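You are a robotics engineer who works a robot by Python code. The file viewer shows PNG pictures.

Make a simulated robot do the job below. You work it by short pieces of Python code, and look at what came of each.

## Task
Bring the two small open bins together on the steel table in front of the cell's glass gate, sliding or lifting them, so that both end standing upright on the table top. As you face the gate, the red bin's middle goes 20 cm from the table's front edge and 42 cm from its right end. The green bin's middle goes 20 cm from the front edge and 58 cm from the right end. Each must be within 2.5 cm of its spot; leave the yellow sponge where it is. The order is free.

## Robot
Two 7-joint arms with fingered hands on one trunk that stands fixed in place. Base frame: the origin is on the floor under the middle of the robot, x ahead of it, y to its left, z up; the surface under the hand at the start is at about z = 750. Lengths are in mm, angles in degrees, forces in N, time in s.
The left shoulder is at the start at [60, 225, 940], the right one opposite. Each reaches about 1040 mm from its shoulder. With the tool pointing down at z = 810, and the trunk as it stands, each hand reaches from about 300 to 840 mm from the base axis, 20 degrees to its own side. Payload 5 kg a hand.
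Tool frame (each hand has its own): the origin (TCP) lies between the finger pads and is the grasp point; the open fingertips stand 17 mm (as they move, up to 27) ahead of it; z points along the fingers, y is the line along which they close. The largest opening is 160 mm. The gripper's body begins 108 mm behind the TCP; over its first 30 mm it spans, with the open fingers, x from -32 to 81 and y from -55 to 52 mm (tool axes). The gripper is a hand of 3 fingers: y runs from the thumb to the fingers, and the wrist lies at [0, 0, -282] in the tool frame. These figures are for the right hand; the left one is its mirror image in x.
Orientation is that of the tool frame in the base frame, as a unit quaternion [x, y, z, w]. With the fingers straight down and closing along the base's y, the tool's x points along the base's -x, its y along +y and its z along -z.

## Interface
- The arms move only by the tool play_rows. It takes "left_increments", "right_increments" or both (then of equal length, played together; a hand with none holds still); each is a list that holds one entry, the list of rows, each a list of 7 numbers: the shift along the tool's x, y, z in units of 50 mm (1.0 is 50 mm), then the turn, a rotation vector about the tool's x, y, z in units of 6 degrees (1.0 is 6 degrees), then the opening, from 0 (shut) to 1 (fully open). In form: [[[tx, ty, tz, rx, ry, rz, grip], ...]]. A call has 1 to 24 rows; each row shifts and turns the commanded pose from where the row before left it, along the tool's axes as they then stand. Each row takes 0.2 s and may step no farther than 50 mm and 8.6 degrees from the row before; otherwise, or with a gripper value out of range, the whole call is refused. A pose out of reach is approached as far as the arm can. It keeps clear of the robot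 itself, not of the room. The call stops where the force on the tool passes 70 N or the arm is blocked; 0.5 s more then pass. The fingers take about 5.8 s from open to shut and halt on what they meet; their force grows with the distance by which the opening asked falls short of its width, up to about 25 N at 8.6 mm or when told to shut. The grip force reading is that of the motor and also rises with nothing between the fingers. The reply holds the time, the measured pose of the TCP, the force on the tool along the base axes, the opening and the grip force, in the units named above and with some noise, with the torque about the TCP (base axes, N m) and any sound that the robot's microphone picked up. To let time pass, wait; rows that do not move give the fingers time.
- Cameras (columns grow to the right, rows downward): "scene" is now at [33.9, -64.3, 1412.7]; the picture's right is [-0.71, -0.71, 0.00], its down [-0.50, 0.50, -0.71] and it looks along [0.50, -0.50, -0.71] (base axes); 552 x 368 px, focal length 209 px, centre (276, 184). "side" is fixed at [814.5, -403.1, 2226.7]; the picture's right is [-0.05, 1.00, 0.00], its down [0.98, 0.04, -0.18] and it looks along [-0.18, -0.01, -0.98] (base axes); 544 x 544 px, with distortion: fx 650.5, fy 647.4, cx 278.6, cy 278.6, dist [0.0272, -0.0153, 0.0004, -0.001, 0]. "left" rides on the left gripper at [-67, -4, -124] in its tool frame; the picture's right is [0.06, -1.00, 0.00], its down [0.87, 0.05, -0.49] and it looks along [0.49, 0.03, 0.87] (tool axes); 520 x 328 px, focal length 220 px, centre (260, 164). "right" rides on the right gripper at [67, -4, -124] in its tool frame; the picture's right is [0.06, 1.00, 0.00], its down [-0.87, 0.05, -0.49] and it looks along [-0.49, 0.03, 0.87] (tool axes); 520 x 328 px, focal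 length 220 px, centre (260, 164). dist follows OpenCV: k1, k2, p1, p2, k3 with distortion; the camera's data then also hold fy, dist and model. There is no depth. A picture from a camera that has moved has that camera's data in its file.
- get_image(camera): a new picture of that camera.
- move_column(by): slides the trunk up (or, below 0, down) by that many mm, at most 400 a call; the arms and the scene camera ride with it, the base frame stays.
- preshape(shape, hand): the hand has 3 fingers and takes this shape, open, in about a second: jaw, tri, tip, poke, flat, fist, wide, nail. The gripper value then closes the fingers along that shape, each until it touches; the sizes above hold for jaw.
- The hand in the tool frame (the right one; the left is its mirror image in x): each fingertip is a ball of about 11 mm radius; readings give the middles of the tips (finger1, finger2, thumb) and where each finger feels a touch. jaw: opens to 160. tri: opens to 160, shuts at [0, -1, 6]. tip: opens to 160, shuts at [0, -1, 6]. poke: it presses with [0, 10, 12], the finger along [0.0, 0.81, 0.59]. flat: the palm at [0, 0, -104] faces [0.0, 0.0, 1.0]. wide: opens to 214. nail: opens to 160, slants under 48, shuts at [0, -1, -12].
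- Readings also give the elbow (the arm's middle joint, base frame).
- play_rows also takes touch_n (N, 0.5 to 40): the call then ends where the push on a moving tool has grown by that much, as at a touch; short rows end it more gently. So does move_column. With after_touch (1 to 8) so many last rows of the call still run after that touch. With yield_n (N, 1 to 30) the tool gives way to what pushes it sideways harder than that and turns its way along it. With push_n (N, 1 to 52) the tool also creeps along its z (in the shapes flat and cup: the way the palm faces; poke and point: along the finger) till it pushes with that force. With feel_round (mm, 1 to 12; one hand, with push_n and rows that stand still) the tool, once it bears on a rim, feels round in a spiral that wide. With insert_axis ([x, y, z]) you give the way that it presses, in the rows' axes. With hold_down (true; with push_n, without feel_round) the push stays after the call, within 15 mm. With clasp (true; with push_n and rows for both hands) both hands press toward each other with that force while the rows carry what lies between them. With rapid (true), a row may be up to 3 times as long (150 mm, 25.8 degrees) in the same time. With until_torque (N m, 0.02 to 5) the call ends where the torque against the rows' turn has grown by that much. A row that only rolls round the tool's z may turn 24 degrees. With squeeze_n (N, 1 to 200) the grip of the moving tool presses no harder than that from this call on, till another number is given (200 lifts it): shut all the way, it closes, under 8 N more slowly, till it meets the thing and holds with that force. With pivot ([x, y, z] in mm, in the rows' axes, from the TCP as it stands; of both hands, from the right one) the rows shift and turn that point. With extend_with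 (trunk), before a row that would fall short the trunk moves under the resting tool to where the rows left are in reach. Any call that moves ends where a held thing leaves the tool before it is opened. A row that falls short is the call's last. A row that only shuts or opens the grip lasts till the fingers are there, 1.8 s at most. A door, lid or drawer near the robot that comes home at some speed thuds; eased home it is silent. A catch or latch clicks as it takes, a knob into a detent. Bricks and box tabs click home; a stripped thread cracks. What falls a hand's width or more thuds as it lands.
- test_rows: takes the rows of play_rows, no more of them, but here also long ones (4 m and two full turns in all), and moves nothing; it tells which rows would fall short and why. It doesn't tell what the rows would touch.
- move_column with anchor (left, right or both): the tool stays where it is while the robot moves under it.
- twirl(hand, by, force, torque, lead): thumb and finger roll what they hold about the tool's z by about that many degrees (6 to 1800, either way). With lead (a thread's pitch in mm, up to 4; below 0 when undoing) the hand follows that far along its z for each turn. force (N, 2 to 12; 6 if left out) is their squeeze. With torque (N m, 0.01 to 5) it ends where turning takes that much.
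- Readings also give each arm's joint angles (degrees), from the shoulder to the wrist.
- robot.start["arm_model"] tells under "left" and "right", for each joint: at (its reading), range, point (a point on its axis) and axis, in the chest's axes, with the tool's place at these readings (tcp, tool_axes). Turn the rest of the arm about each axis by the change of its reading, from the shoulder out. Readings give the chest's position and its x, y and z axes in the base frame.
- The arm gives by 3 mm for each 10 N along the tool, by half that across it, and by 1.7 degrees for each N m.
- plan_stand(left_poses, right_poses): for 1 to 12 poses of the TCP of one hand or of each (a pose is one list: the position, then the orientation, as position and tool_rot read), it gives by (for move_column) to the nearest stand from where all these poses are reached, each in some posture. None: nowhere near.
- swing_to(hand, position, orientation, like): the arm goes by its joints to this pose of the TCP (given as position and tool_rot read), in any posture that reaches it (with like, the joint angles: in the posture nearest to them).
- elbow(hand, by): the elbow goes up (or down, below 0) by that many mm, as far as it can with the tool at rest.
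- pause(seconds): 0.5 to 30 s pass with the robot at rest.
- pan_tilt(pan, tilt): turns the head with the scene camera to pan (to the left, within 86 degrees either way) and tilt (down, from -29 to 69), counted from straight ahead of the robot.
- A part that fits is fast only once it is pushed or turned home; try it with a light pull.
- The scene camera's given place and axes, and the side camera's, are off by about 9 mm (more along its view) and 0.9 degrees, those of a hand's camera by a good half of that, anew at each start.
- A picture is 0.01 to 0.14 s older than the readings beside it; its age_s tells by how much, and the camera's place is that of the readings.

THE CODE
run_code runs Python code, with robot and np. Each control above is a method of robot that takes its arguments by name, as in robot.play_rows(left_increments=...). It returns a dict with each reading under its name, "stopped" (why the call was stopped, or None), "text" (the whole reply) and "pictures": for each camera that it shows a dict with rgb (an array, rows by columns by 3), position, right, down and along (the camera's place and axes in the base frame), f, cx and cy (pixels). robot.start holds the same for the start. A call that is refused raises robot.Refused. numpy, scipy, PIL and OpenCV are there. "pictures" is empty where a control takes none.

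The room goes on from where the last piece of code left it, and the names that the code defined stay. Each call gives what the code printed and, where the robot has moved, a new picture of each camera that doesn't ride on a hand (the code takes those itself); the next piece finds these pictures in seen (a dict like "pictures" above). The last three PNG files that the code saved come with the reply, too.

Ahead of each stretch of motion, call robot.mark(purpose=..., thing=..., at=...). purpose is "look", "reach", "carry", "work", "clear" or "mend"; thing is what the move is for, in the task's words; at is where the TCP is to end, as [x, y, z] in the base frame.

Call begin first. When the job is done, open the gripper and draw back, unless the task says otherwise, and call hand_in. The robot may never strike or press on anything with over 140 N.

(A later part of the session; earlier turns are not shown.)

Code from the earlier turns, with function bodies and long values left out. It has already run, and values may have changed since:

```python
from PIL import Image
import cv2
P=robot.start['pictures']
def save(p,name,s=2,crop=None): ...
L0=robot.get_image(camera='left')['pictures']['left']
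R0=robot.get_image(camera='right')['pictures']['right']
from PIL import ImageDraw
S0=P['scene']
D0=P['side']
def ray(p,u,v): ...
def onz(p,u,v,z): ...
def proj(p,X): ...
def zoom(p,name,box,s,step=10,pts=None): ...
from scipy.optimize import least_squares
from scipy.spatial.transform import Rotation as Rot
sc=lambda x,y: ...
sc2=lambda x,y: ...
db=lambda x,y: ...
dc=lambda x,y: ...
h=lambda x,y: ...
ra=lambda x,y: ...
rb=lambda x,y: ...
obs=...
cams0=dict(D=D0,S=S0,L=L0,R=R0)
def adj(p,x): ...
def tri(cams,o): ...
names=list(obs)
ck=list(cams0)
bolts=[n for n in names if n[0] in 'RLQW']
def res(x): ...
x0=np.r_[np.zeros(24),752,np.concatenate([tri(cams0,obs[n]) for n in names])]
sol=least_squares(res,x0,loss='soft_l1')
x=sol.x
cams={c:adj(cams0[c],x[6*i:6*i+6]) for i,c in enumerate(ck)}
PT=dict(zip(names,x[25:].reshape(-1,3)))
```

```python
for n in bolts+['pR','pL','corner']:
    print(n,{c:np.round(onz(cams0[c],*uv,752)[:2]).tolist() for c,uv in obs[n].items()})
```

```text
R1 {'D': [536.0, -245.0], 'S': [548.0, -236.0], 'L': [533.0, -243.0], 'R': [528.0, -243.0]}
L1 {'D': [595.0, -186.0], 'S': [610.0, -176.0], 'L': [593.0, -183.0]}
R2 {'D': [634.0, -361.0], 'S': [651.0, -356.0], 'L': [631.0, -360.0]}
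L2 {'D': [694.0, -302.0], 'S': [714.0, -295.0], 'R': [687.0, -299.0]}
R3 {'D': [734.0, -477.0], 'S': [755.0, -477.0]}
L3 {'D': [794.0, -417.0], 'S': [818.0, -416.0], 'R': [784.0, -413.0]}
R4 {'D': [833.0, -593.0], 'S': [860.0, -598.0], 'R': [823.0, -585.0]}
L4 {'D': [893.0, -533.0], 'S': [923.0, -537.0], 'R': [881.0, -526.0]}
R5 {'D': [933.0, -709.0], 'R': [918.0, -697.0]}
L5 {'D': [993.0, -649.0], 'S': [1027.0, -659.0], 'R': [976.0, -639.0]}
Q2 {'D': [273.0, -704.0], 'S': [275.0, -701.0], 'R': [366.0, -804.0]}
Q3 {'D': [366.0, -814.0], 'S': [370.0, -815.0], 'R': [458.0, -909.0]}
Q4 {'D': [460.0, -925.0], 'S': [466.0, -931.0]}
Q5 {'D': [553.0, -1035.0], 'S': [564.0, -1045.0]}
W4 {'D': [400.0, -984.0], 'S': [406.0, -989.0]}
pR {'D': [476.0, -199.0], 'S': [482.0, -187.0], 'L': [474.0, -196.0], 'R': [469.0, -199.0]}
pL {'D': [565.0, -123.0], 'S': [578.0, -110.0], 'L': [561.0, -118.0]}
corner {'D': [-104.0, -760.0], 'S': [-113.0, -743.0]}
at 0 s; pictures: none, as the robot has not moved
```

```python
obs['Q4']['R']=obs['Q3']['R'];obs['Q3']['R']=obs['Q2'].pop('R')
x0=np.r_[np.zeros(24),752,np.concatenate([tri(cams0,obs[n]) for n in names])]
sol=least_squares(res,x0,loss='soft_l1');x=sol.x
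cams={c:adj(cams0[c],x[6*i:6*i+6]) for i,c in enumerate(ck)}
print(sol.cost,x[:24].reshape(4,6),x[24])
PT=dict(zip(names,x[25:].reshape(-1,3)))
for n in names: print(n,PT[n],{c:np.round(proj(cams[c],PT[n])-uv,1).tolist() for c,uv in obs[n].items()})
```

```text
14.815571373418367 [[  1.97  -2.39   3.42   0.19   0.11   0.1 ]
 [  5.47 -10.44 -10.8   -0.1    0.97   0.25]
 [ -0.05   0.45  -1.62   0.26   0.06   0.11]
 [ -2.05   2.15   2.82  -0.54  -0.19  -0.22]] 746.6130336783665
R1 [ 532.36 -242.19  746.62] {'D': [0.1, -0.1], 'S': [0.0, 0.0], 'L': [-0.1, 0.2], 'R': [-0.3, 0.5]}
L1 [ 592.6  -182.25  746.54] {'D': [0.2, 0.1], 'S': [-0.0, 0.1], 'L': [0.2, 0.1]}
R2 [ 631.91 -358.69  746.67] {'D': [-0.0, -0.2], 'S': [0.2, -0.0], 'L': [-0.1, -0.2]}
L2 [ 692.65 -298.78  746.62] {'D': [-0.0, 0.0], 'S': [0.1, -0.0], 'R': [0.0, -0.0]}
R3 [ 732.77 -475.03  746.65] {'D': [0.0, 0.0], 'S': [0.1, 0.1]}
L3 [ 793.12 -415.15  746.61] {'D': [-0.1, 0.0], 'S': [0.0, -0.0], 'R': [0.1, -0.0]}
R4 [ 832.63 -591.59  746.73] {'D': [0.0, 0.2], 'S': [0.2, 0.1], 'R': [0.0, -0.1]}
L4 [ 892.95 -531.37  746.64] {'D': [-0.1, 0.0], 'S': [0.1, 0.0], 'R': [0.1, -0.0]}
R5 [ 933.01 -707.67  746.6 ] {'D': [0.0, -0.0], 'R': [-0.0, 0.0]}
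L5 [ 993.38 -647.8   746.52] {'D': [-0.1, -0.1], 'S': [-0.0, 0.0], 'R': [0.1, 0.2]}
Q2 [ 269.28 -704.23  746.57] {'D': [0.0, -0.0], 'S': [0.0, -0.1]}
Q3 [ 363.75 -814.87  746.63] {'D': [-0.1, -0.0], 'S': [-0.1, -0.1], 'R': [0.1, -0.1]}
Q4 [ 458.16 -925.14  746.52] {'D': [0.1, 0.0], 'S': [-0.3, 0.0], 'R': [-0.2, 0.0]}
Q5 [  552.24 -1036.01   746.64] {'D': [-0.0, 0.0], 'S': [0.0, 0.1]}
W4 [ 397.75 -985.23  746.64] {'D': [0.0, 0.0], 'S': [0.1, 0.1]}
pR [ 471.5  -195.48  743.44] {'D': [-0.3, -0.1], 'S': [-0.1, -0.2], 'L': [-0.3, 0.1], 'R': [-0.0, 0.1]}
pL [ 560.44 -117.86  744.36] {'D': [0.4, -0.3], 'S': [0.1, 0.5], 'L': [0.3, -0.4]}
corner [-117.67 -763.98  735.42] {'D': [-0.1, -0.2], 'S': [-0.3, 0.1]}
rBR [ 544.63 -568.54  868.12] {'D': [0.1, 0.1], 'S': [-0.1, -0.2], 'R': [-0.1, -0.1]}
rBL [ 654.08 -467.86  866.45] {'D': [0.2, 0.1], 'S': [0.0, -0.3], 'R': [-0.1, -0.1]}
rFL [ 492.36 -298.19  868.59] {'D': [-0.2, -0.0], 'S': [0.2, 0.4], 'R': [0.3, -0.1], 'L': [0.2, -0.3]}
rFR [ 384.5  -399.3   869.59] {'D': [-1.2, 0.5], 'S': [-0.8, -0.3], 'R': [0.3, -0.4]}
rFRb [ 390.15 -399.23  740.47] {'S': [-0.3, -0.1], 'R': [-0.1, -0.1]}
rFLb [ 491.41 -302.85  744.18] {'S': [0.2, -0.4], 'L': [-0.2, 0.0]}
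gBR [ 942.21 -437.03  867.85] {'D': [-0.1, -0.0], 'S': [-0.0, 0.1], 'R': [0.1, 0.1]}
gBL [1048.06 -332.18  866.75] {'D': [-0.0, -0.0], 'S': [-0.3, -0.1], 'R': [-0.1, -0.1]}
gFR [ 776.85 -270.95  866.28] {'D': [0.2, -0.1], 'S': [-0.5, -0.3], 'R': [-0.4, -0.1]}
gFL [ 882.17 -167.34  867.34] {'D': [-0.3, -0.1], 'S': [-0.6, 0.1]}
gFRb [ 779.68 -272.66  746.24] {'S': [-0.0, -0.0], 'R': [-0.0, -0.0]}
gBRb [ 939.92 -432.66  745.89] {'S': [0.0, 0.0], 'R': [-0.0, 0.0]}
at 0 s; pictures: none, as the robot has not moved
```

```python
ZT=744.5
from scipy.ndimage import map_coordinates,gaussian_filter
def edge_pts(p,a,b,n=30,w=4):
    img=np.asarray(p['rgb']).astype(float);a=np.array(a,float);b=np.array(b,float)
    t=(b-a)/np.linalg.norm(b-a);nn=np.array([-t[1],t[0]]);out=[]
    ss=np.arange(-w,w+.01,.1)
    for f in np.linspace(0,1,n):
        c=a+(b-a)*f;prof=0
        for k in np.arange(-3,3.1,1):
            q=c[None]+k*t+ss[:,None]*nn
            prof=prof+np.stack([map_coordinates(img[...,ch],[q[:,1]-.5,q[:,0]-.5],order=3,mode='nearest') for ch in range(3)],1)
        g=np.linalg.norm(np.gradient(gaussian_filter(prof,(4,0)),axis=0),axis=1)
        out.append(c+ss[np.argmax(g)]*nn)
    return np.array(out)
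def line(X):
    X=X[:,:2]
    for _ in range(4):
        m=X.mean(0);u,s,vt=np.linalg.svd(X-m);e=(X-m)@vt[1];X=X[np.abs(e)<max(2*e.std(),.7)]
    return m,vt[0],e.std()
Dc=cams['D'];Sc=cams['S']
fe=np.vstack([edge_pts(D0,(156,23),(205,73),12),edge_pts(D0,(316,188),(368,241),12),edge_pts(D0,(420,295),(535,414),25)])
re=edge_pts(D0,(146,22),(5,132),30)
F=np.array([onz(Dc,*q,ZT) for q in fe]);E=np.array([onz(Dc,*q,ZT) for q in re])
mf,df,sf=line(F);me,de,se=line(E);print(mf,df,sf,me,de,se,np.degrees(np.arctan2(df[1],df[0])),np.degrees(np.arctan2(de[1],de[0])))
df*=np.sign(df[0]);de*=np.sign(de[0])
t=np.linalg.solve(np.c_[df,-de],me-mf);C=mf+t[0]*df;print('corner',C)
U=df;V=np.array([df[1],-df[0]])
tf=lambda X:np.array([(np.array(X)[:2]-C)@U,(np.array(X)[:2]-C)@V])
bf=lambda u,v,z:np.r_[C+u*U+v*V,z]
for c,a,b in (('S',(70,238.3),(310,240.5)),('S',(405,241),(438,241.4)),('S',(440,238),(424,210)),('R',(338,5),(410,127)),('L',(240,5),(385,155))):
    X=np.array([tf(onz(cams[c],*q,ZT)) for q in edge_pts(cams0[c],a,b,6,2)]);print(c,X.round(0).tolist())
for n in names: print(n,tf(PT[n]).round(1),PT[n][2].round(1))
print('goal red',bf(420,200,ZT),'green',bf(580,200,ZT))
```

```text
[ 431.85 -215.89] [0.71 0.71] 0.6888456854383677 [  56.8  -931.74] [ 0.7  -0.71] 0.29227971065118175 45.11249122262872 -45.22107069173189
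corner [-111.87 -761.76]
S [[1296.0, -7.0], [1133.0, -5.0], [967.0, -5.0], [800.0, -7.0], [634.0, -6.0], [466.0, -7.0]]
S [[132.0, -7.0], [109.0, -8.0], [86.0, -8.0], [63.0, -8.0], [40.0, -8.0], [17.0, -9.0]]
S [[-1.0, 7.0], [-1.0, 30.0], [-1.0, 53.0], [-2.0, 78.0], [-1.0, 103.0], [-2.0, 130.0]]
R [[592.0, -1.0], [636.0, -0.0], [686.0, 0.0], [740.0, 1.0], [800.0, 1.0], [867.0, -1.0]]
L [[1085.0, -8.0], [1022.0, -7.0], [951.0, -7.0], [871.0, -4.0], [780.0, -7.0], [676.0, -2.0]]
R1 [822.8  89.8] 746.6
L1 [907.7  90.1] 746.5
R2 [810.5 242.5] 746.7
L2 [895.8 243.3] 746.6
R3 [799.2 396.1] 746.6
L3 [884.2 396.6] 746.6
R4 [787.1 549.1] 746.7
L4 [872.4 549.3] 746.6
R5 [775.7 702.1] 746.6
L5 [860.7 702.6] 746.5
Q2 [309.7 229.4] 746.6
Q3 [298.  374.5] 746.6
Q4 [286.5 519.2] 746.5
Q5 [274.4 664.1] 746.6
W4 [201.3 518.8] 746.6
pR [812.9  13.7] 743.4
pL [930.7  21.9] 744.4
corner [-5.7 -2.5] 735.4
rBR [600.2 328.8] 868.1
rBL [748.8 335.3] 866.4
rFL [754.9 101. ] 868.6
rFR [607.1  95.9] 869.6
rFRb [611.1  99.8] 740.5
rFLb [750.9 103.6] 744.2
gBR [974.  517.6] 867.8
gBL [1122.9  518.6] 866.8
gFR [974.9 283.3] 866.3
gFL [1122.7  284.8] 867.3
gFRb [975.7 286.5] 746.2
gBRb [975.4 512.9] 745.9
goal red [ 326.23 -605.33  744.5 ] green [ 439.14 -491.97  744.5 ]
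at 0 s; pictures: none, as the robot has not moved
```

```python
zoom(S0,'a.png',(0,90,170,245),7)
zoom(D0,'b.png',(420,170,544,300),8)
zoom(L0,'c.png',(390,0,520,190),6)
```

```text
at 0 s; pictures: a.png, b.png, c.png
```

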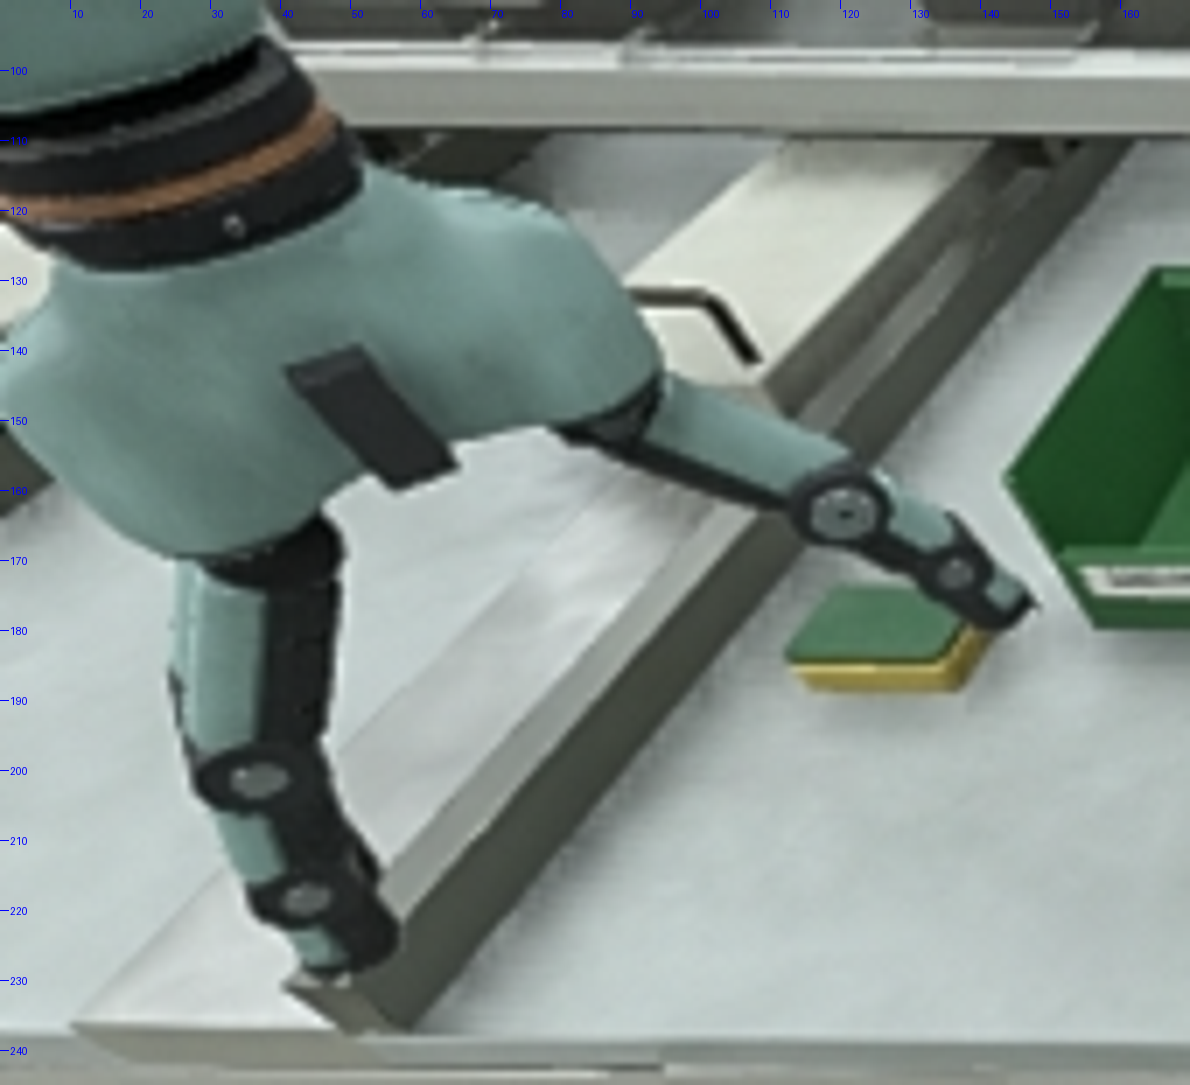

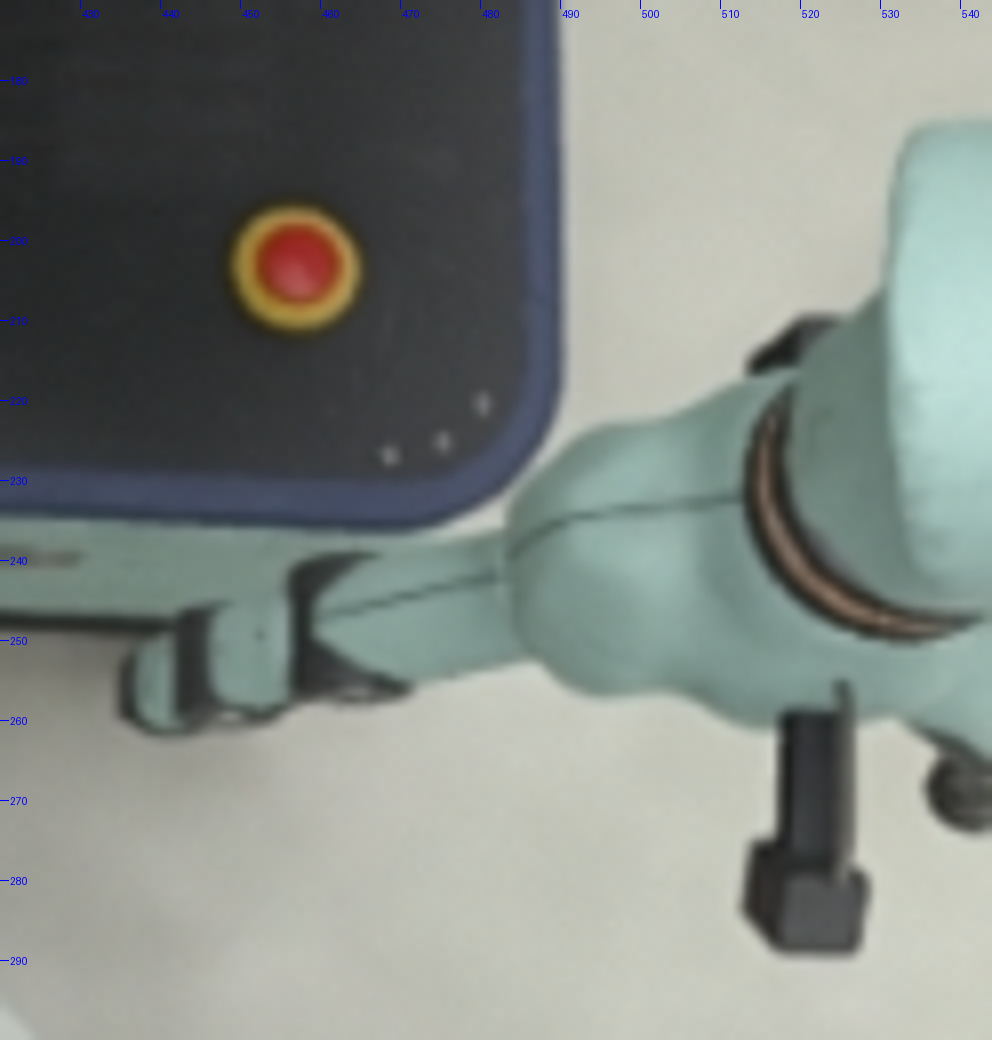

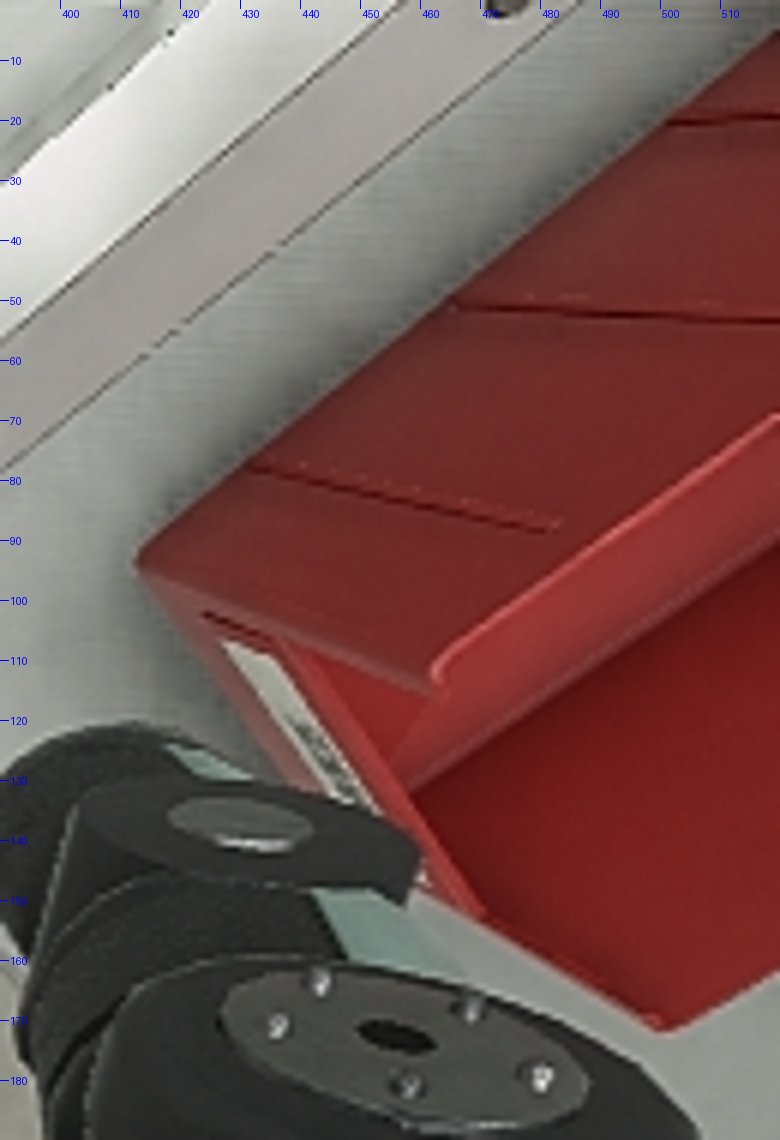

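```python
st=robot.start
def toolpt(p,pos,q,u,v,xt):
    Rm=Rot.from_quat(q).as_matrix();o=Rm.T@(p['position']-np.array(pos));d=Rm.T@ray(p,u,v)
    return o+d*(xt-o[0])/d[0]
for nm,uv,xt in (('thumb pip',(845/7,90+513/7),14),('thumb dip',(957/7,90+573/7),12),('tip',(1005/7,90+603/7),0),('base',(610/7,90+405/7),0),('f pip',(253/7,90+778/7),28),('f dip',(301/7,90+898/7),27),('f tip',(330/7,90+950/7),15)):
    print(nm,toolpt(Sc,st['left_position'],st['left_tool_rot'],*uv,xt))
for nm,uv,xt in (('thumb pip',h(184,369),14),('thumb dip',h(216,300),12),('f pip',h(858,362),28),('f dip',h(815,290),27)):
    print(nm,toolpt(cams['R'],st['right_position'],st['right_tool_rot'],*uv,xt))
U3=np.r_[U,0];V3=np.r_[V,0];Z3=np.array([0,0,1.])
def ori(tilt,yaw=0):
    t=np.radians(tilt);z=V3*np.sin(t)-Z3*np.cos(t);y=U3;xx=np.cross(y,z)
    return Rot.from_euler('z',yaw,degrees=True)*Rot.from_matrix(np.c_[xx,y,z])
def pose(u,v,z,tilt,yaw=0): return list(bf(u,v,z))+list(ori(tilt,yaw).as_quat())
for tilt in (20,25,30,35,40,45):
    r=robot.plan_stand(right_poses=[pose(1048.6,401,835,tilt),pose(1048.6,401,890,tilt),pose(590,200,835,tilt)])
    print(tilt,r['text'])
# rail height, gate
print(tri(cams,dict(D=db(987,434),S=sc(685,842),L=h(691,188))), tri(cams,dict(D=db(1030,488),S=sc(622,839),L=h(670,160))))
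print([tf(onz(Dc,*q,z)) for q in (h(0,690),h(335,1088)) for z in (780,830)],[tf(onz(Sc,*q,z)) for q in ((200,110),(200,100)) for z in (780,830)])
```

```text
thumb pip [ 14.   -67.57 -54.19]
thumb dip [ 12.   -84.84 -17.2 ]
tip [  0.   -93.27  10.14]
base [   0.    -35.31 -103.18]
f pip [ 28.    73.28 -57.64]
f dip [ 27.    87.5  -18.92]
f tip [15.   96.82  9.04]
thumb pip [ 14.   -68.46 -58.21]
thumb dip [ 12.   -82.84 -24.68]
f pip [ 28.    58.01 -64.35]
f dip [ 27.    70.9  -29.82]
20 by: None
25 by: None
30 by: None
35 by: None
40 by: None
45 by: None
[ 503.54 -166.09  769.42] [ 528.05 -145.33  767.54]
[array([406.24, 775.22]), array([423.53, 762.5 ]), array([973.23, 774.51]), array([970.97, 761.81])] [array([1066.46,  883.83]), array([1028.44,  782.4 ]), array([1103.42, 1029.37]), array([1062.43,  916.25])]
at 0 s; pictures: scene, side
```

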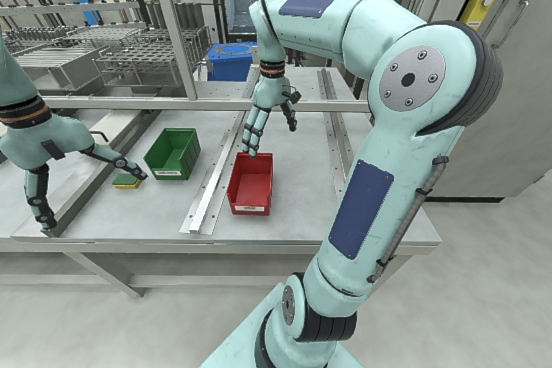

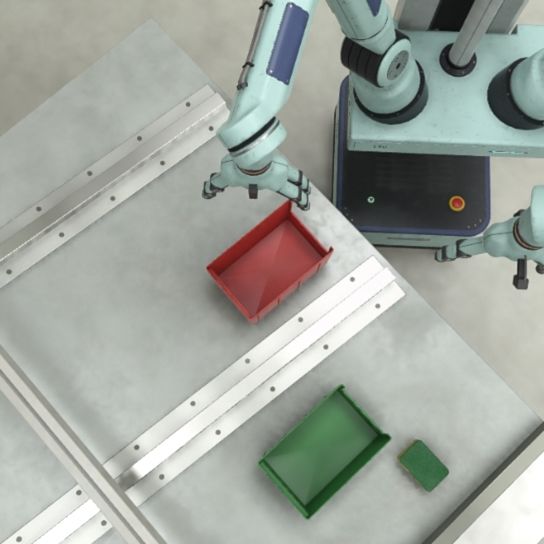

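```python
for nm,(u,v,z) in dict(gc=(1048.6,401,835),gfront=(1048.6,360,835),gR=(976,401,835),gRf=(976,360,835),goal=(590,200,835),red=(678,215,835),redgoal=(417,200,835)).items():
    print(nm,[(t,robot.plan_stand(right_poses=[pose(u,v,z,t)])['by']) for t in (0,15,30,40,50,60)])
```

```text
gc [(0, None), (15, None), (30, None), (40, None), (50, 0.0), (60, 0.0)]
gfront [(0, None), (15, None), (30, None), (40, 100.0), (50, 0.0), (60, 0.0)]
gR [(0, None), (15, None), (30, 100.0), (40, 100.0), (50, 0.0), (60, 0.0)]
gRf [(0, None), (15, None), (30, 100.0), (40, 100.0), (50, 0.0), (60, 0.0)]
goal [(0, 0.0), (15, 0.0), (30, 0.0), (40, 0.0), (50, -100.0), (60, -200.0)]
red [(0, 0.0), (15, 0.0), (30, 0.0), (40, 0.0), (50, 0.0), (60, -100.0)]
redgoal [(0, 0.0), (15, 0.0), (30, 0.0), (40, 0.0), (50, -100.0), (60, -200.0)]
at 0 s; pictures: scene, side
```

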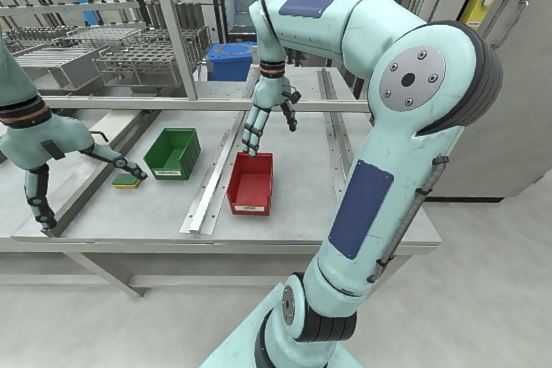

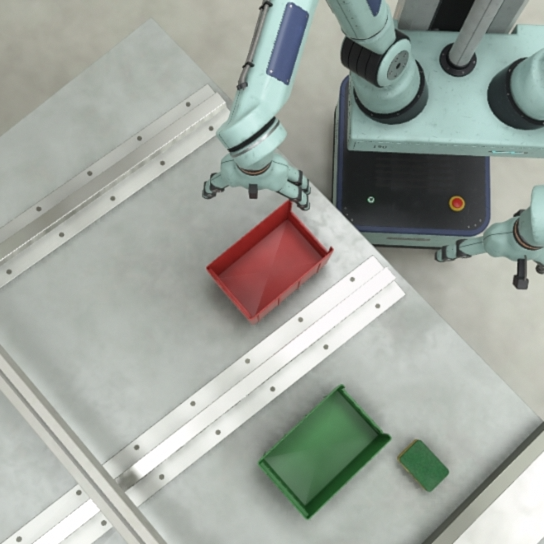

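```python
cur=dict(p=np.array(st['right_position'],float),R=Rot.from_quat(st['right_tool_rot']))
def mkrows(poses,grips,start=None):
    p,Rr=(cur['p'],cur['R']) if start is None else start
    rows=[]
    for (p2,R2),g in zip(poses,grips):
        rows.append([float(a) for a in list(Rr.inv().apply(p2-p)/50)+list(np.degrees((Rr.inv()*R2).as_rotvec())/6)+[g]]);p,Rr=p2,R2
    return rows
def W(u,v,z,t,yaw=0): return (bf(u,v,z),ori(t,yaw))
for t in (35,40,45):
    ws=[W(678,215,930,t),W(1048.6,380,930,t),W(1048.6,401,835,t),W(1040,380,890,t),W(590,200,890,t),W(590,200,835,t)]
    print(t,robot.test_rows(right_increments=[mkrows(ws,[1]*len(ws))])['text'])
```

```text
35 every row is in reach
right fingertips at the last pose, as now bent (base frame): [[504.0, -415.0, 822.0], [521.0, -432.0, 839.0], [383.0, -552.0, 832.0]]
40 every row is in reach
right fingertips at the last pose, as now bent (base frame): [[505.0, -415.0, 821.0], [521.0, -432.0, 840.0], [384.0, -552.0, 832.0]]
45 right hand would fall short: row 6 (row 6: joint 4 at its end (1 is at the shoulder); short by 10.0 mm and 0.0 degrees; the last pose is in reach with the trunk moved by -50.0 mm; with extend_with the robot looks for a place from which the rows are in reach)
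right fingertips at the last pose, as now bent (base frame): [[505.0, -416.0, 820.0], [521.0, -431.0, 842.0], [384.0, -552.0, 832.0]]
at 0 s; pictures: scene, side
```

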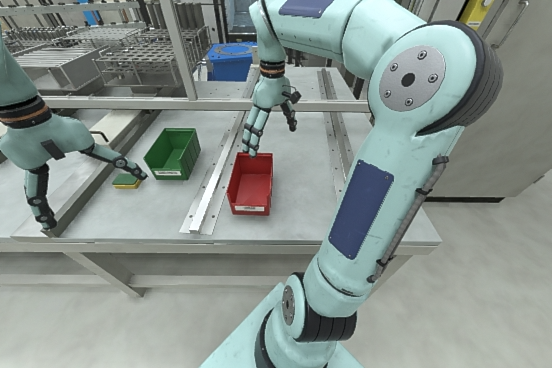

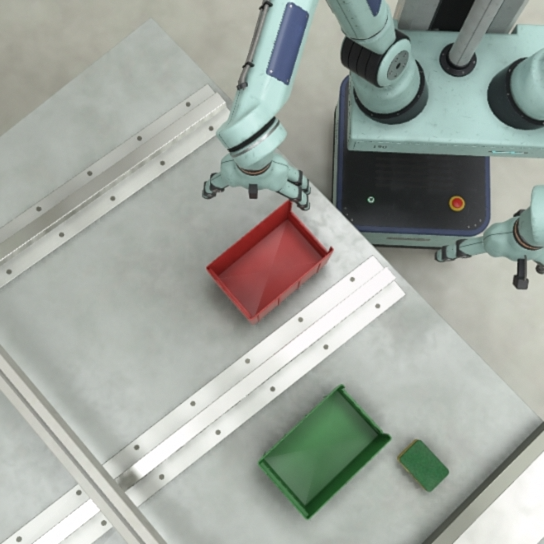

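```python
from scipy.interpolate import PchipInterpolator
last=st
def upd(r,show=True):
    global last
    last=r;cur['p']=np.array(r['right_position'],float);cur['R']=Rot.from_quat(r['right_tool_rot'])
    if show:
        print('\n'.join(l for l in r['text'].split('\n') if not l.startswith(('left','chest axes','head','trunk'))));print('stopped',r['stopped'],'uv',tf(cur['p']))
def path(ws,step=42,ang=7.5,nmin=3,start=None):
    p0,R0_=(cur['p'],cur['R']) if start is None else start
    K=np.array([np.r_[p,np.degrees((R_*R0_.inv()).as_rotvec())] for p,R_ in [(p0,R0_)]+list(ws)])
    cost=lambda d:np.maximum(np.linalg.norm(d[:,:3],axis=1)/step,np.linalg.norm(d[:,3:],axis=1)/ang)
    s=np.r_[0,np.cumsum(cost(np.diff(K,axis=0)))];f=PchipInterpolator(s,K)
    ss=np.linspace(0,s[-1],600);Q=f(ss);L=np.r_[0,np.cumsum(cost(np.diff(Q,axis=0)))]
    n=nmin
    while True:
        i=np.arange(n);w=np.minimum(1,np.minimum((i+1)/2.5,(n-i)/3.5));w=w/w.sum()*L[-1]
        if w.max()<=1:break
        n+=1
    q=f(np.interp(np.cumsum(w),L,ss))
    return [(a[:3],Rot.from_rotvec(np.radians(a[3:]))*R0_) for a in q]
rc=np.mean([tf(PT[n]) for n in('rBR','rBL','rFL','rFR')],0);gc=np.mean([tf(PT[n]) for n in('gBR','gBL','gFL','gFR')],0);print(rc,gc)
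g=W(rc[0],rc[1]+8,854,0,-1.8)
ps=path([W(rc[0]-3,rc[1]+6,925,0,-1.8),g],step=38)
rows=mkrows(ps,[.92]*len(ps));print(len(rows),robot.test_rows(right_increments=[rows])['text'])
robot.mark(purpose='reach',thing='red bin',at=g[0].tolist())
r=robot.preshape(shape='wide',hand='right');upd(r)
r=robot.play_rows(right_increments=[rows]);upd(r)
R1=robot.get_image(camera='right')['pictures']['right'];save(R1,'r.png',2)
```

```text
[677.73 215.22] [1048.62  401.09]
11 every row is in reach
right fingertips at the last pose, as now bent (base frame): [[579.0, -366.0, 848.0], [600.0, -387.0, 848.0], [457.0, -502.0, 850.0]]
clock: 0.9
right_position: [428.2, -457.3, 1048.8]
right_tool_rot: [0.001, 1.0, -0.001, 0.0]
right_contact_force: [-0.2, -0.5, 0.0]
right_wrist_torque: [0.04, -0.05, -0.01]
right_grip_width: 208.7
right_finger_force: 0.1
right_shape: wide
right_fingertips: [[15.3, 118.5, -11.0], [-15.3, 117.9, -10.7], [-0.5, -119.3, -14.6]]
right_joint angles: [38.9, -2.2, 24.9, 91.0, -51.2, 104.2, -136.2]
right_elbow: [84.6, -362.7, 1318.7]
chest position: [-0.3, 0.0, 940.0]
stopped None uv [596.85 167.78]
clock: 3.6
right_position: [523.6, -437.7, 852.8]
right_tool_rot: [0.395, 0.919, 0.002, 0.0]
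right_contact_force: [0.2, 0.4, 1.1]
right_wrist_torque: [0.01, -0.03, -0.02]
right_grip_width: 196.3
right_finger_force: 0.1
right_shape: wide
right_fingertips: [[15.4, 109.2, -5.9], [-15.4, 108.9, -6.1], [-0.3, -110.4, -6.7]]
right_joint angles: [34.6, 16.9, 22.9, 99.9, -50.0, 74.2, -63.8]
right_elbow: [194.7, -425.0, 1267.2]
right joints allow a turn about the tool's z of: [240.0, -110.0]
chest position: [-0.3, 0.0, 940.0]
stopped None uv [678.06 221.54]
at 4 s; pictures: scene, side, r.png
```

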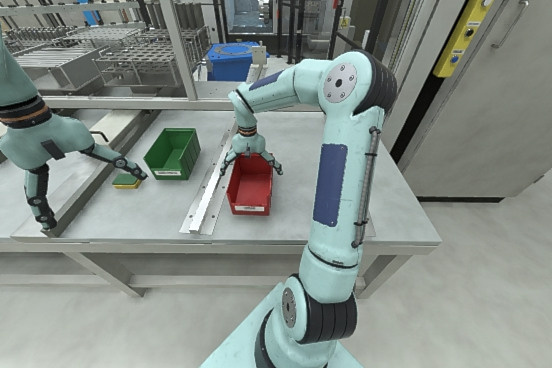

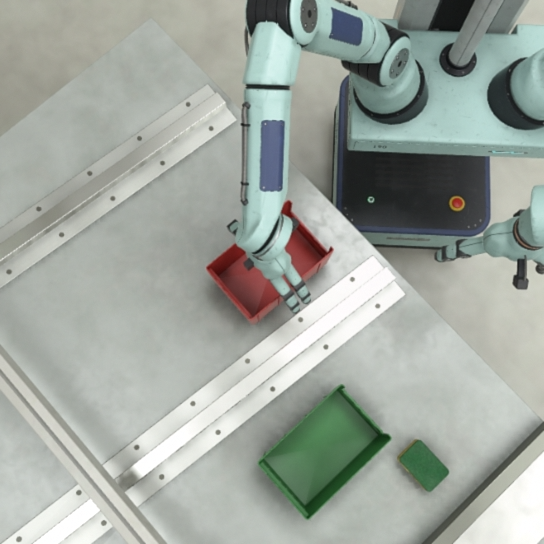

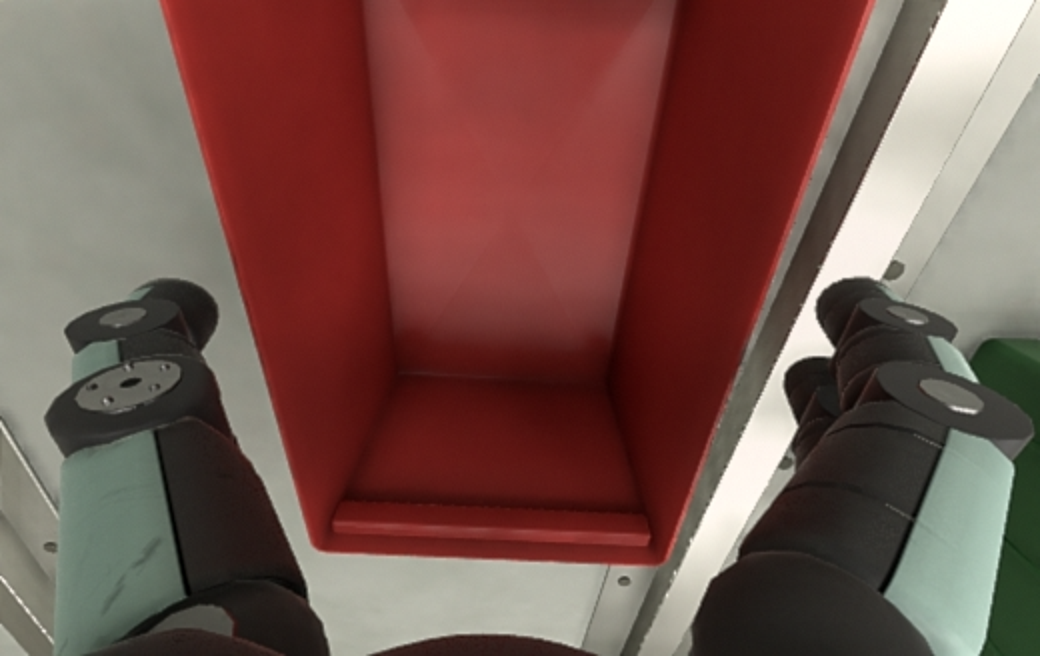

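```python
def frame(p): return np.c_[p['right'],p['down'],p['along']]
dR=frame(R0).T@frame(cams['R']);dP=frame(R0).T@(cams['R']['position']-R0['position'])
def hc(p):
    q=dict(p);M=frame(p);q['position']=p['position']+M@dP;M=M@dR
    q['right'],q['down'],q['along']=M.T;return q
H=hc(R1)
for z in (863,867.5,872):
    a=np.array([tf(onz(H,*q,z)) for q in edge_pts(R1,h(166,15),h(308,530),5,3)]);b=np.array([tf(onz(H,*q,z)) for q in edge_pts(R1,h(869,15),h(675,545),5,3)]);c=np.array([tf(onz(H,*q,z)) for q in edge_pts(R1,h(340,553),h(650,566),3,3)])
    print(z,a.round(1).tolist(),b.round(1).tolist(),c.round(1).tolist())
for q in (h(895,270),h(624,581),h(51,547)): print(tf(onz(H,*q,746.6)))
S1=seen['scene'];D1=seen['side']
print([tf(onz(Sc,*q,ZT)).round(1).tolist() for q in edge_pts(S1,(440,238),(380,138),6,2)])
print('plate edge',[tf(onz(Dc,*q,ZT+2)).round(1).tolist() for q in edge_pts(D1,(232,124),(100,217),6,2)])
```

```text
863 [[596.9, 144.6], [596.1, 171.3], [594.9, 206.1], [593.4, 253.8], [591.3, 322.8]] [[751.9, 140.0], [751.0, 167.2], [751.3, 203.6], [748.3, 252.8], [745.9, 326.1]] [[602.5, 338.0], [670.5, 340.1], [739.7, 341.8]]
867.5 [[599.9, 145.0], [599.1, 170.6], [598.0, 204.2], [596.6, 250.0], [594.6, 316.4]] [[749.1, 140.5], [748.2, 166.7], [748.5, 201.7], [745.6, 249.1], [743.3, 319.6]] [[605.3, 331.0], [670.8, 333.1], [737.4, 334.7]]
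872 [[603.0, 145.4], [602.2, 170.0], [601.1, 202.2], [599.7, 246.3], [597.8, 310.0]] [[746.2, 141.1], [745.4, 166.2], [745.7, 199.9], [742.9, 245.4], [740.7, 313.1]] [[608.1, 324.1], [671.0, 326.1], [735.0, 327.6]]
[891.97 243.26]
[781.69 549.77]
[279.95 518.25]
[[-0.8, 7.5], [-0.8, 92.9], [-3.2, 194.8], [-2.9, 314.4], [-5.4, 461.5], [-17.5, 651.1]]
plate edge [[346.0, 39.9], [339.2, 118.9], [333.0, 197.1], [326.5, 274.2], [320.4, 350.5], [314.1, 425.7]]
at 4 s; pictures: none, as the robot has not moved
```

```python
def tipcirc(Hc,r):
    Rr=Rot.from_quat(r['right_tool_rot']);pts=[]
    for t in r['right_fingertips']:
        X=np.array(r['right_position'])+Rr.apply(t);d=X-Hc['position'];d/=np.linalg.norm(d)
        e1=np.cross(d,[0,0,1.]);e1/=np.linalg.norm(e1);e2=np.cross(d,e1)
        pts+=[proj(Hc,X+11*(np.cos(a)*e1+np.sin(a)*e2)) for a in np.linspace(0,6.28,20)]
    return pts
zoom(R1,'a.png',(40,110,480,230),4,pts=tipcirc(H,last))
zoom(S1,'b.png',(205,130,300,200),12,pts=tipcirc(Sc,last))
zoom(D1,'c.png',(210,200,330,330),8,pts=tipcirc(Dc,last))
```

```text
at 4 s; pictures: a.png, b.png, c.png
```

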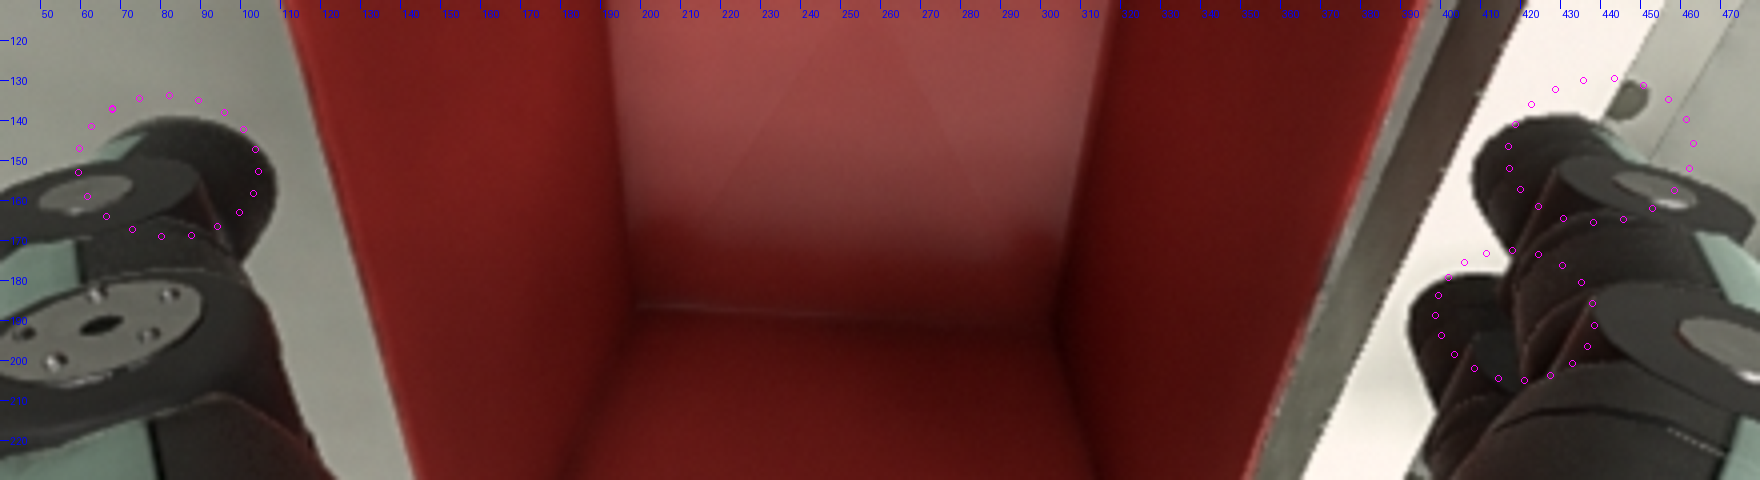

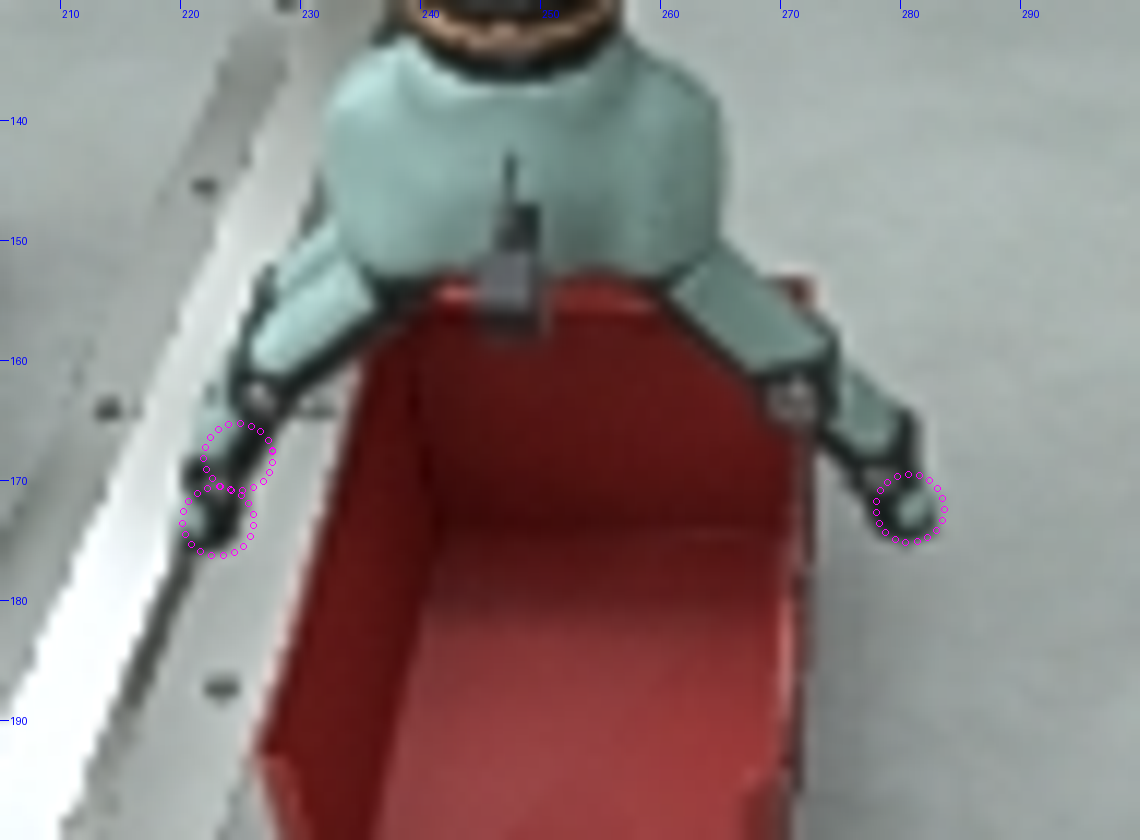

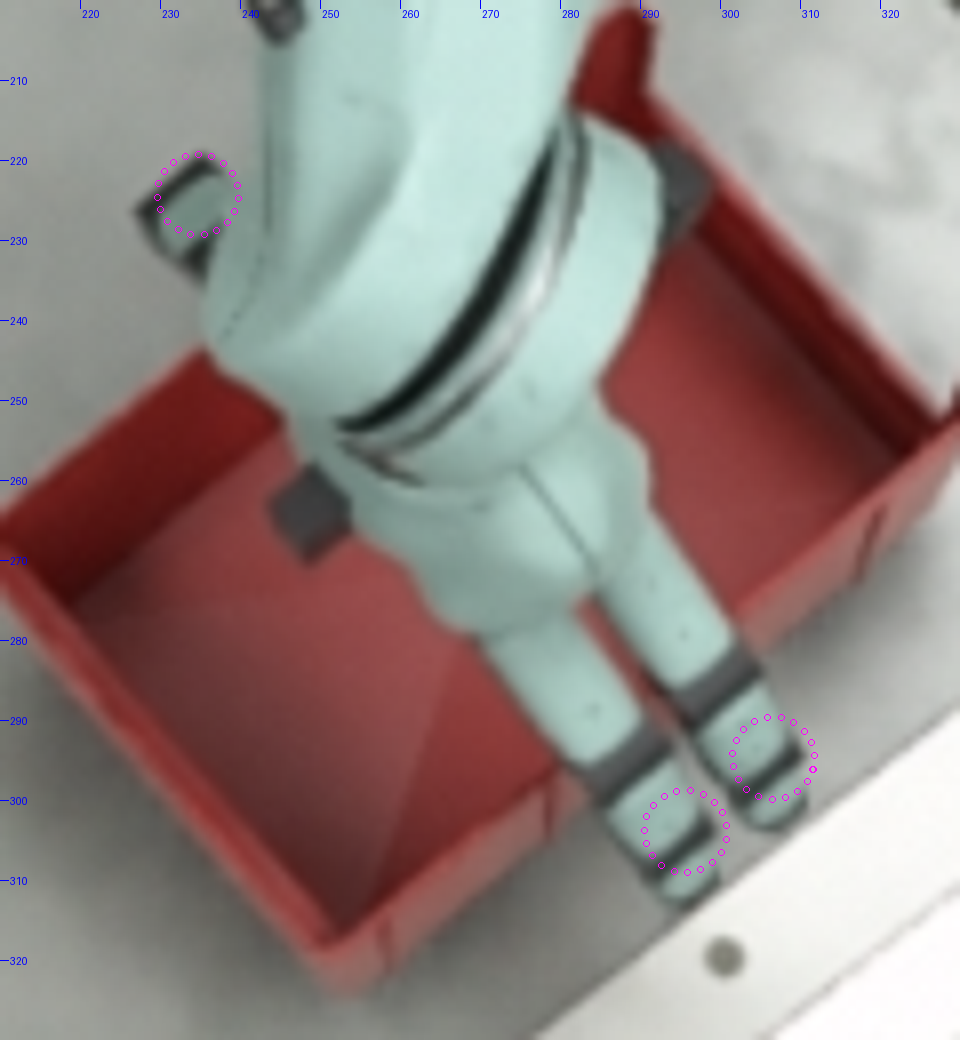

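```python
def tipsW(r,side='right'):
    Rr=Rot.from_quat(r[side+'_tool_rot']);return [np.array(r[side+'_position'])+Rr.apply(t) for t in r[side+'_fingertips']]
T=tipsW(last)
anch=[('R1',T[0],proj(H,T[0])+[-11,7],2.5),('R1',T[1],proj(H,T[1])+[-9,4],2.5),('R1',T[2],proj(H,T[2])+[2,7],2.5),
('S',T[0],proj(Sc,T[0])+[-.8,-.3],.6),('S',T[2],proj(Sc,T[2])+[-.2,.1],.6),
('D',T[0],proj(Dc,T[0])+[-1.3,3.3],1),('D',T[1],proj(Dc,T[1])+[-1.3,3.3],1),('D',T[2],proj(Dc,T[2])+[-1.8,1.5],1)]
views=dict(D=('D',D0),S=('S',S0),L=('L',L0),R=('R',R0),R1=('R',R1))
obs['L2']['R1']=h(895,270);obs['R4']['R1']=h(624,581);obs['Q4']['R1']=h(51,547)
obs['rBR']['R1']=h(314,551);obs['rBL']['R1']=h(667,566)
def adj2(p,x):
    q=dict(p);M=frame(p);q['position']=p['position']+M@x[:3];M=M@Rot.from_rotvec(np.radians(x[3:6])).as_matrix()
    q['right'],q['down'],q['along']=M.T;return q
def mkc(x): return {k:adj2(p,x[6*ck.index(c):6*ck.index(c)+6]) for k,(c,p) in views.items()}
zprior=[752,6]
def res2(x):
    r=[];cs=mkc(x)
    for i,c in enumerate(ck):
        s=1 if c in 'DS' else .55
        r+=list(x[6*i:6*i+3]/(np.array([5,5,9])*s))+list(x[6*i+3:6*i+6]/(.55*s))
    for n,Xi in zip(names,x[25:].reshape(-1,3)):
        sg=.35 if n in bolts else .9
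        for c,uv in obs[n].items(): r+=list((proj(cs[c],Xi)-uv)/(sg*(1.6 if len(c)>1 else 1)))
        if n in bolts:r.append((Xi[2]-x[24])/.5)
        if n=='corner':r.append((Xi[2]-x[24]+2.5)/1)
    for c,X,uv,sg in anch:r+=list((proj(cs[c],X)-uv)/sg)
    r.append((x[24]-zprior[0])/zprior[1])
    return np.array(r)
def refit():
    global cams,PT,x,Dc,Sc,C,U,V,U3,V3,ZT,rc,gc
    x0=np.r_[np.zeros(24),750,np.concatenate([PT[n] for n in names])]
    sol=least_squares(res2,x0,loss='soft_l1');x=sol.x;cams=mkc(x);PT=dict(zip(names,x[25:].reshape(-1,3)))
    print(sol.cost,x[:24].reshape(4,6),x[24]);Dc=cams['D'];Sc=cams['S'];ZT=x[24]-2.5
    mf,df,sf=line(np.array([onz(Dc,*q,ZT) for q in fe]));me,de,se=line(np.array([onz(Dc,*q,ZT) for q in re]))
    df*=np.sign(df[0]);de*=np.sign(de[0]);t=np.linalg.solve(np.c_[df,-de],me-mf);C=mf+t[0]*df
    print('corner',C,np.degrees(np.arctan2(df[1],df[0])),np.degrees(np.arctan2(de[1],de[0])))
    U=df;V=np.array([df[1],-df[0]]);U3=np.r_[U,0];V3=np.r_[V,0]
    rc=np.mean([tf(PT[n]) for n in('rBR','rBL','rFL','rFR')],0);gc=np.mean([tf(PT[n]) for n in('gBR','gBL','gFL','gFR')],0)
    for n in names:
        if n not in bolts: print(n,tf(PT[n]).round(1),PT[n][2].round(1))
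    print('rc',rc,'gc',gc,'tcp',tf(cur['p']));print([(c,(proj(cams[c],X)-uv).round(1).tolist()) for c,X,uv,sg in anch])
refit()
hc=lambda p:adj2(p,x[18:24])
```

```text
18.84143104701585 [[-1.7  -0.61  1.69  0.28  0.26 -0.04]
 [ 3.89 -0.05 13.38 -0.66  0.43 -0.68]
 [-0.79  3.03  3.08 -0.27 -0.11 -0.05]
 [ 5.12 -3.6  -7.88 -0.18 -0.55 -0.01]] 751.439539098909
corner [-115.78 -756.1 ] 44.98105071088484 -45.222745998113126
pR [809.1  13.9] 748.3
pL [926.2  22.2] 749.6
corner [-0.3 -1.4] 748.7
rBR [597.9 327.7] 871.5
rBL [746.1 333.8] 870.6
rFL [751.7 100.9] 872.2
rFR [604.3  95.8] 873.5
rFRb [608.3  99.7] 745.7
rFLb [747.6 103.4] 748.9
gBR [969.8 514.9] 871.9
gBL [1117.7  515.7] 871.0
gFR [970.7 282. ] 870.2
gFL [1117.4  283.6] 870.9
gFRb [971.  284.7] 751.4
gBRb [971.  509.7] 750.9
rc [675.01 214.54] gc [1043.88  399.07] tcp [677.33 226.75]
[('R1', [0.6, -1.6]), ('R1', [0.2, -0.3]), ('R1', [-0.9, -1.4]), ('S', [0.5, 0.1]), ('S', [-0.2, -0.3]), ('D', [0.1, -0.4]), ('D', [0.0, -0.3]), ('D', [0.2, 1.2])]
at 4 s; pictures: none, as the robot has not moved
```

```python
g=W(rc[0],tf(cur['p'])[1],855,0,-1.7)
robot.mark(purpose='reach',thing='red bin',at=g[0].tolist())
rows=mkrows([g],[.85])+[[0,0,0,0,0,0,.62]]
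r=robot.play_rows(right_increments=[rows],squeeze_n=15);upd(r)
R2=robot.get_image(camera='right')['pictures']['right'];save(R2,'r.png',2)
```

```text
clock: 5.5
right_position: [522.7, -440.2, 856.5]
right_tool_rot: [0.397, 0.918, -0.002, -0.001]
right_contact_force: [-0.8, 0.1, 2.4]
right_wrist_torque: [-0.12, 0.16, -0.01]
right_grip_width: 151.8
right_finger_force: 15.4
right_shape: wide
right_fingertips: [[14.5, 80.6, 7.1], [-14.8, 81.3, 7.1], [0.6, -92.7, 4.1]]
right_touch: [[14.8, 72.9, -18.5], [-14.7, 72.4, -17.8], [0.0, -77.5, -18.4]]
right_joint angles: [34.4, 16.6, 22.8, 99.7, -50.4, 74.9, -63.8]
right_elbow: [190.1, -421.2, 1266.7]
right joints allow a turn about the tool's z of: [240.0, -110.0]
chest position: [-0.4, 0.1, 940.0]
stopped None uv [674.93 227.88]
at 5 s; pictures: scene, side, r.png
```

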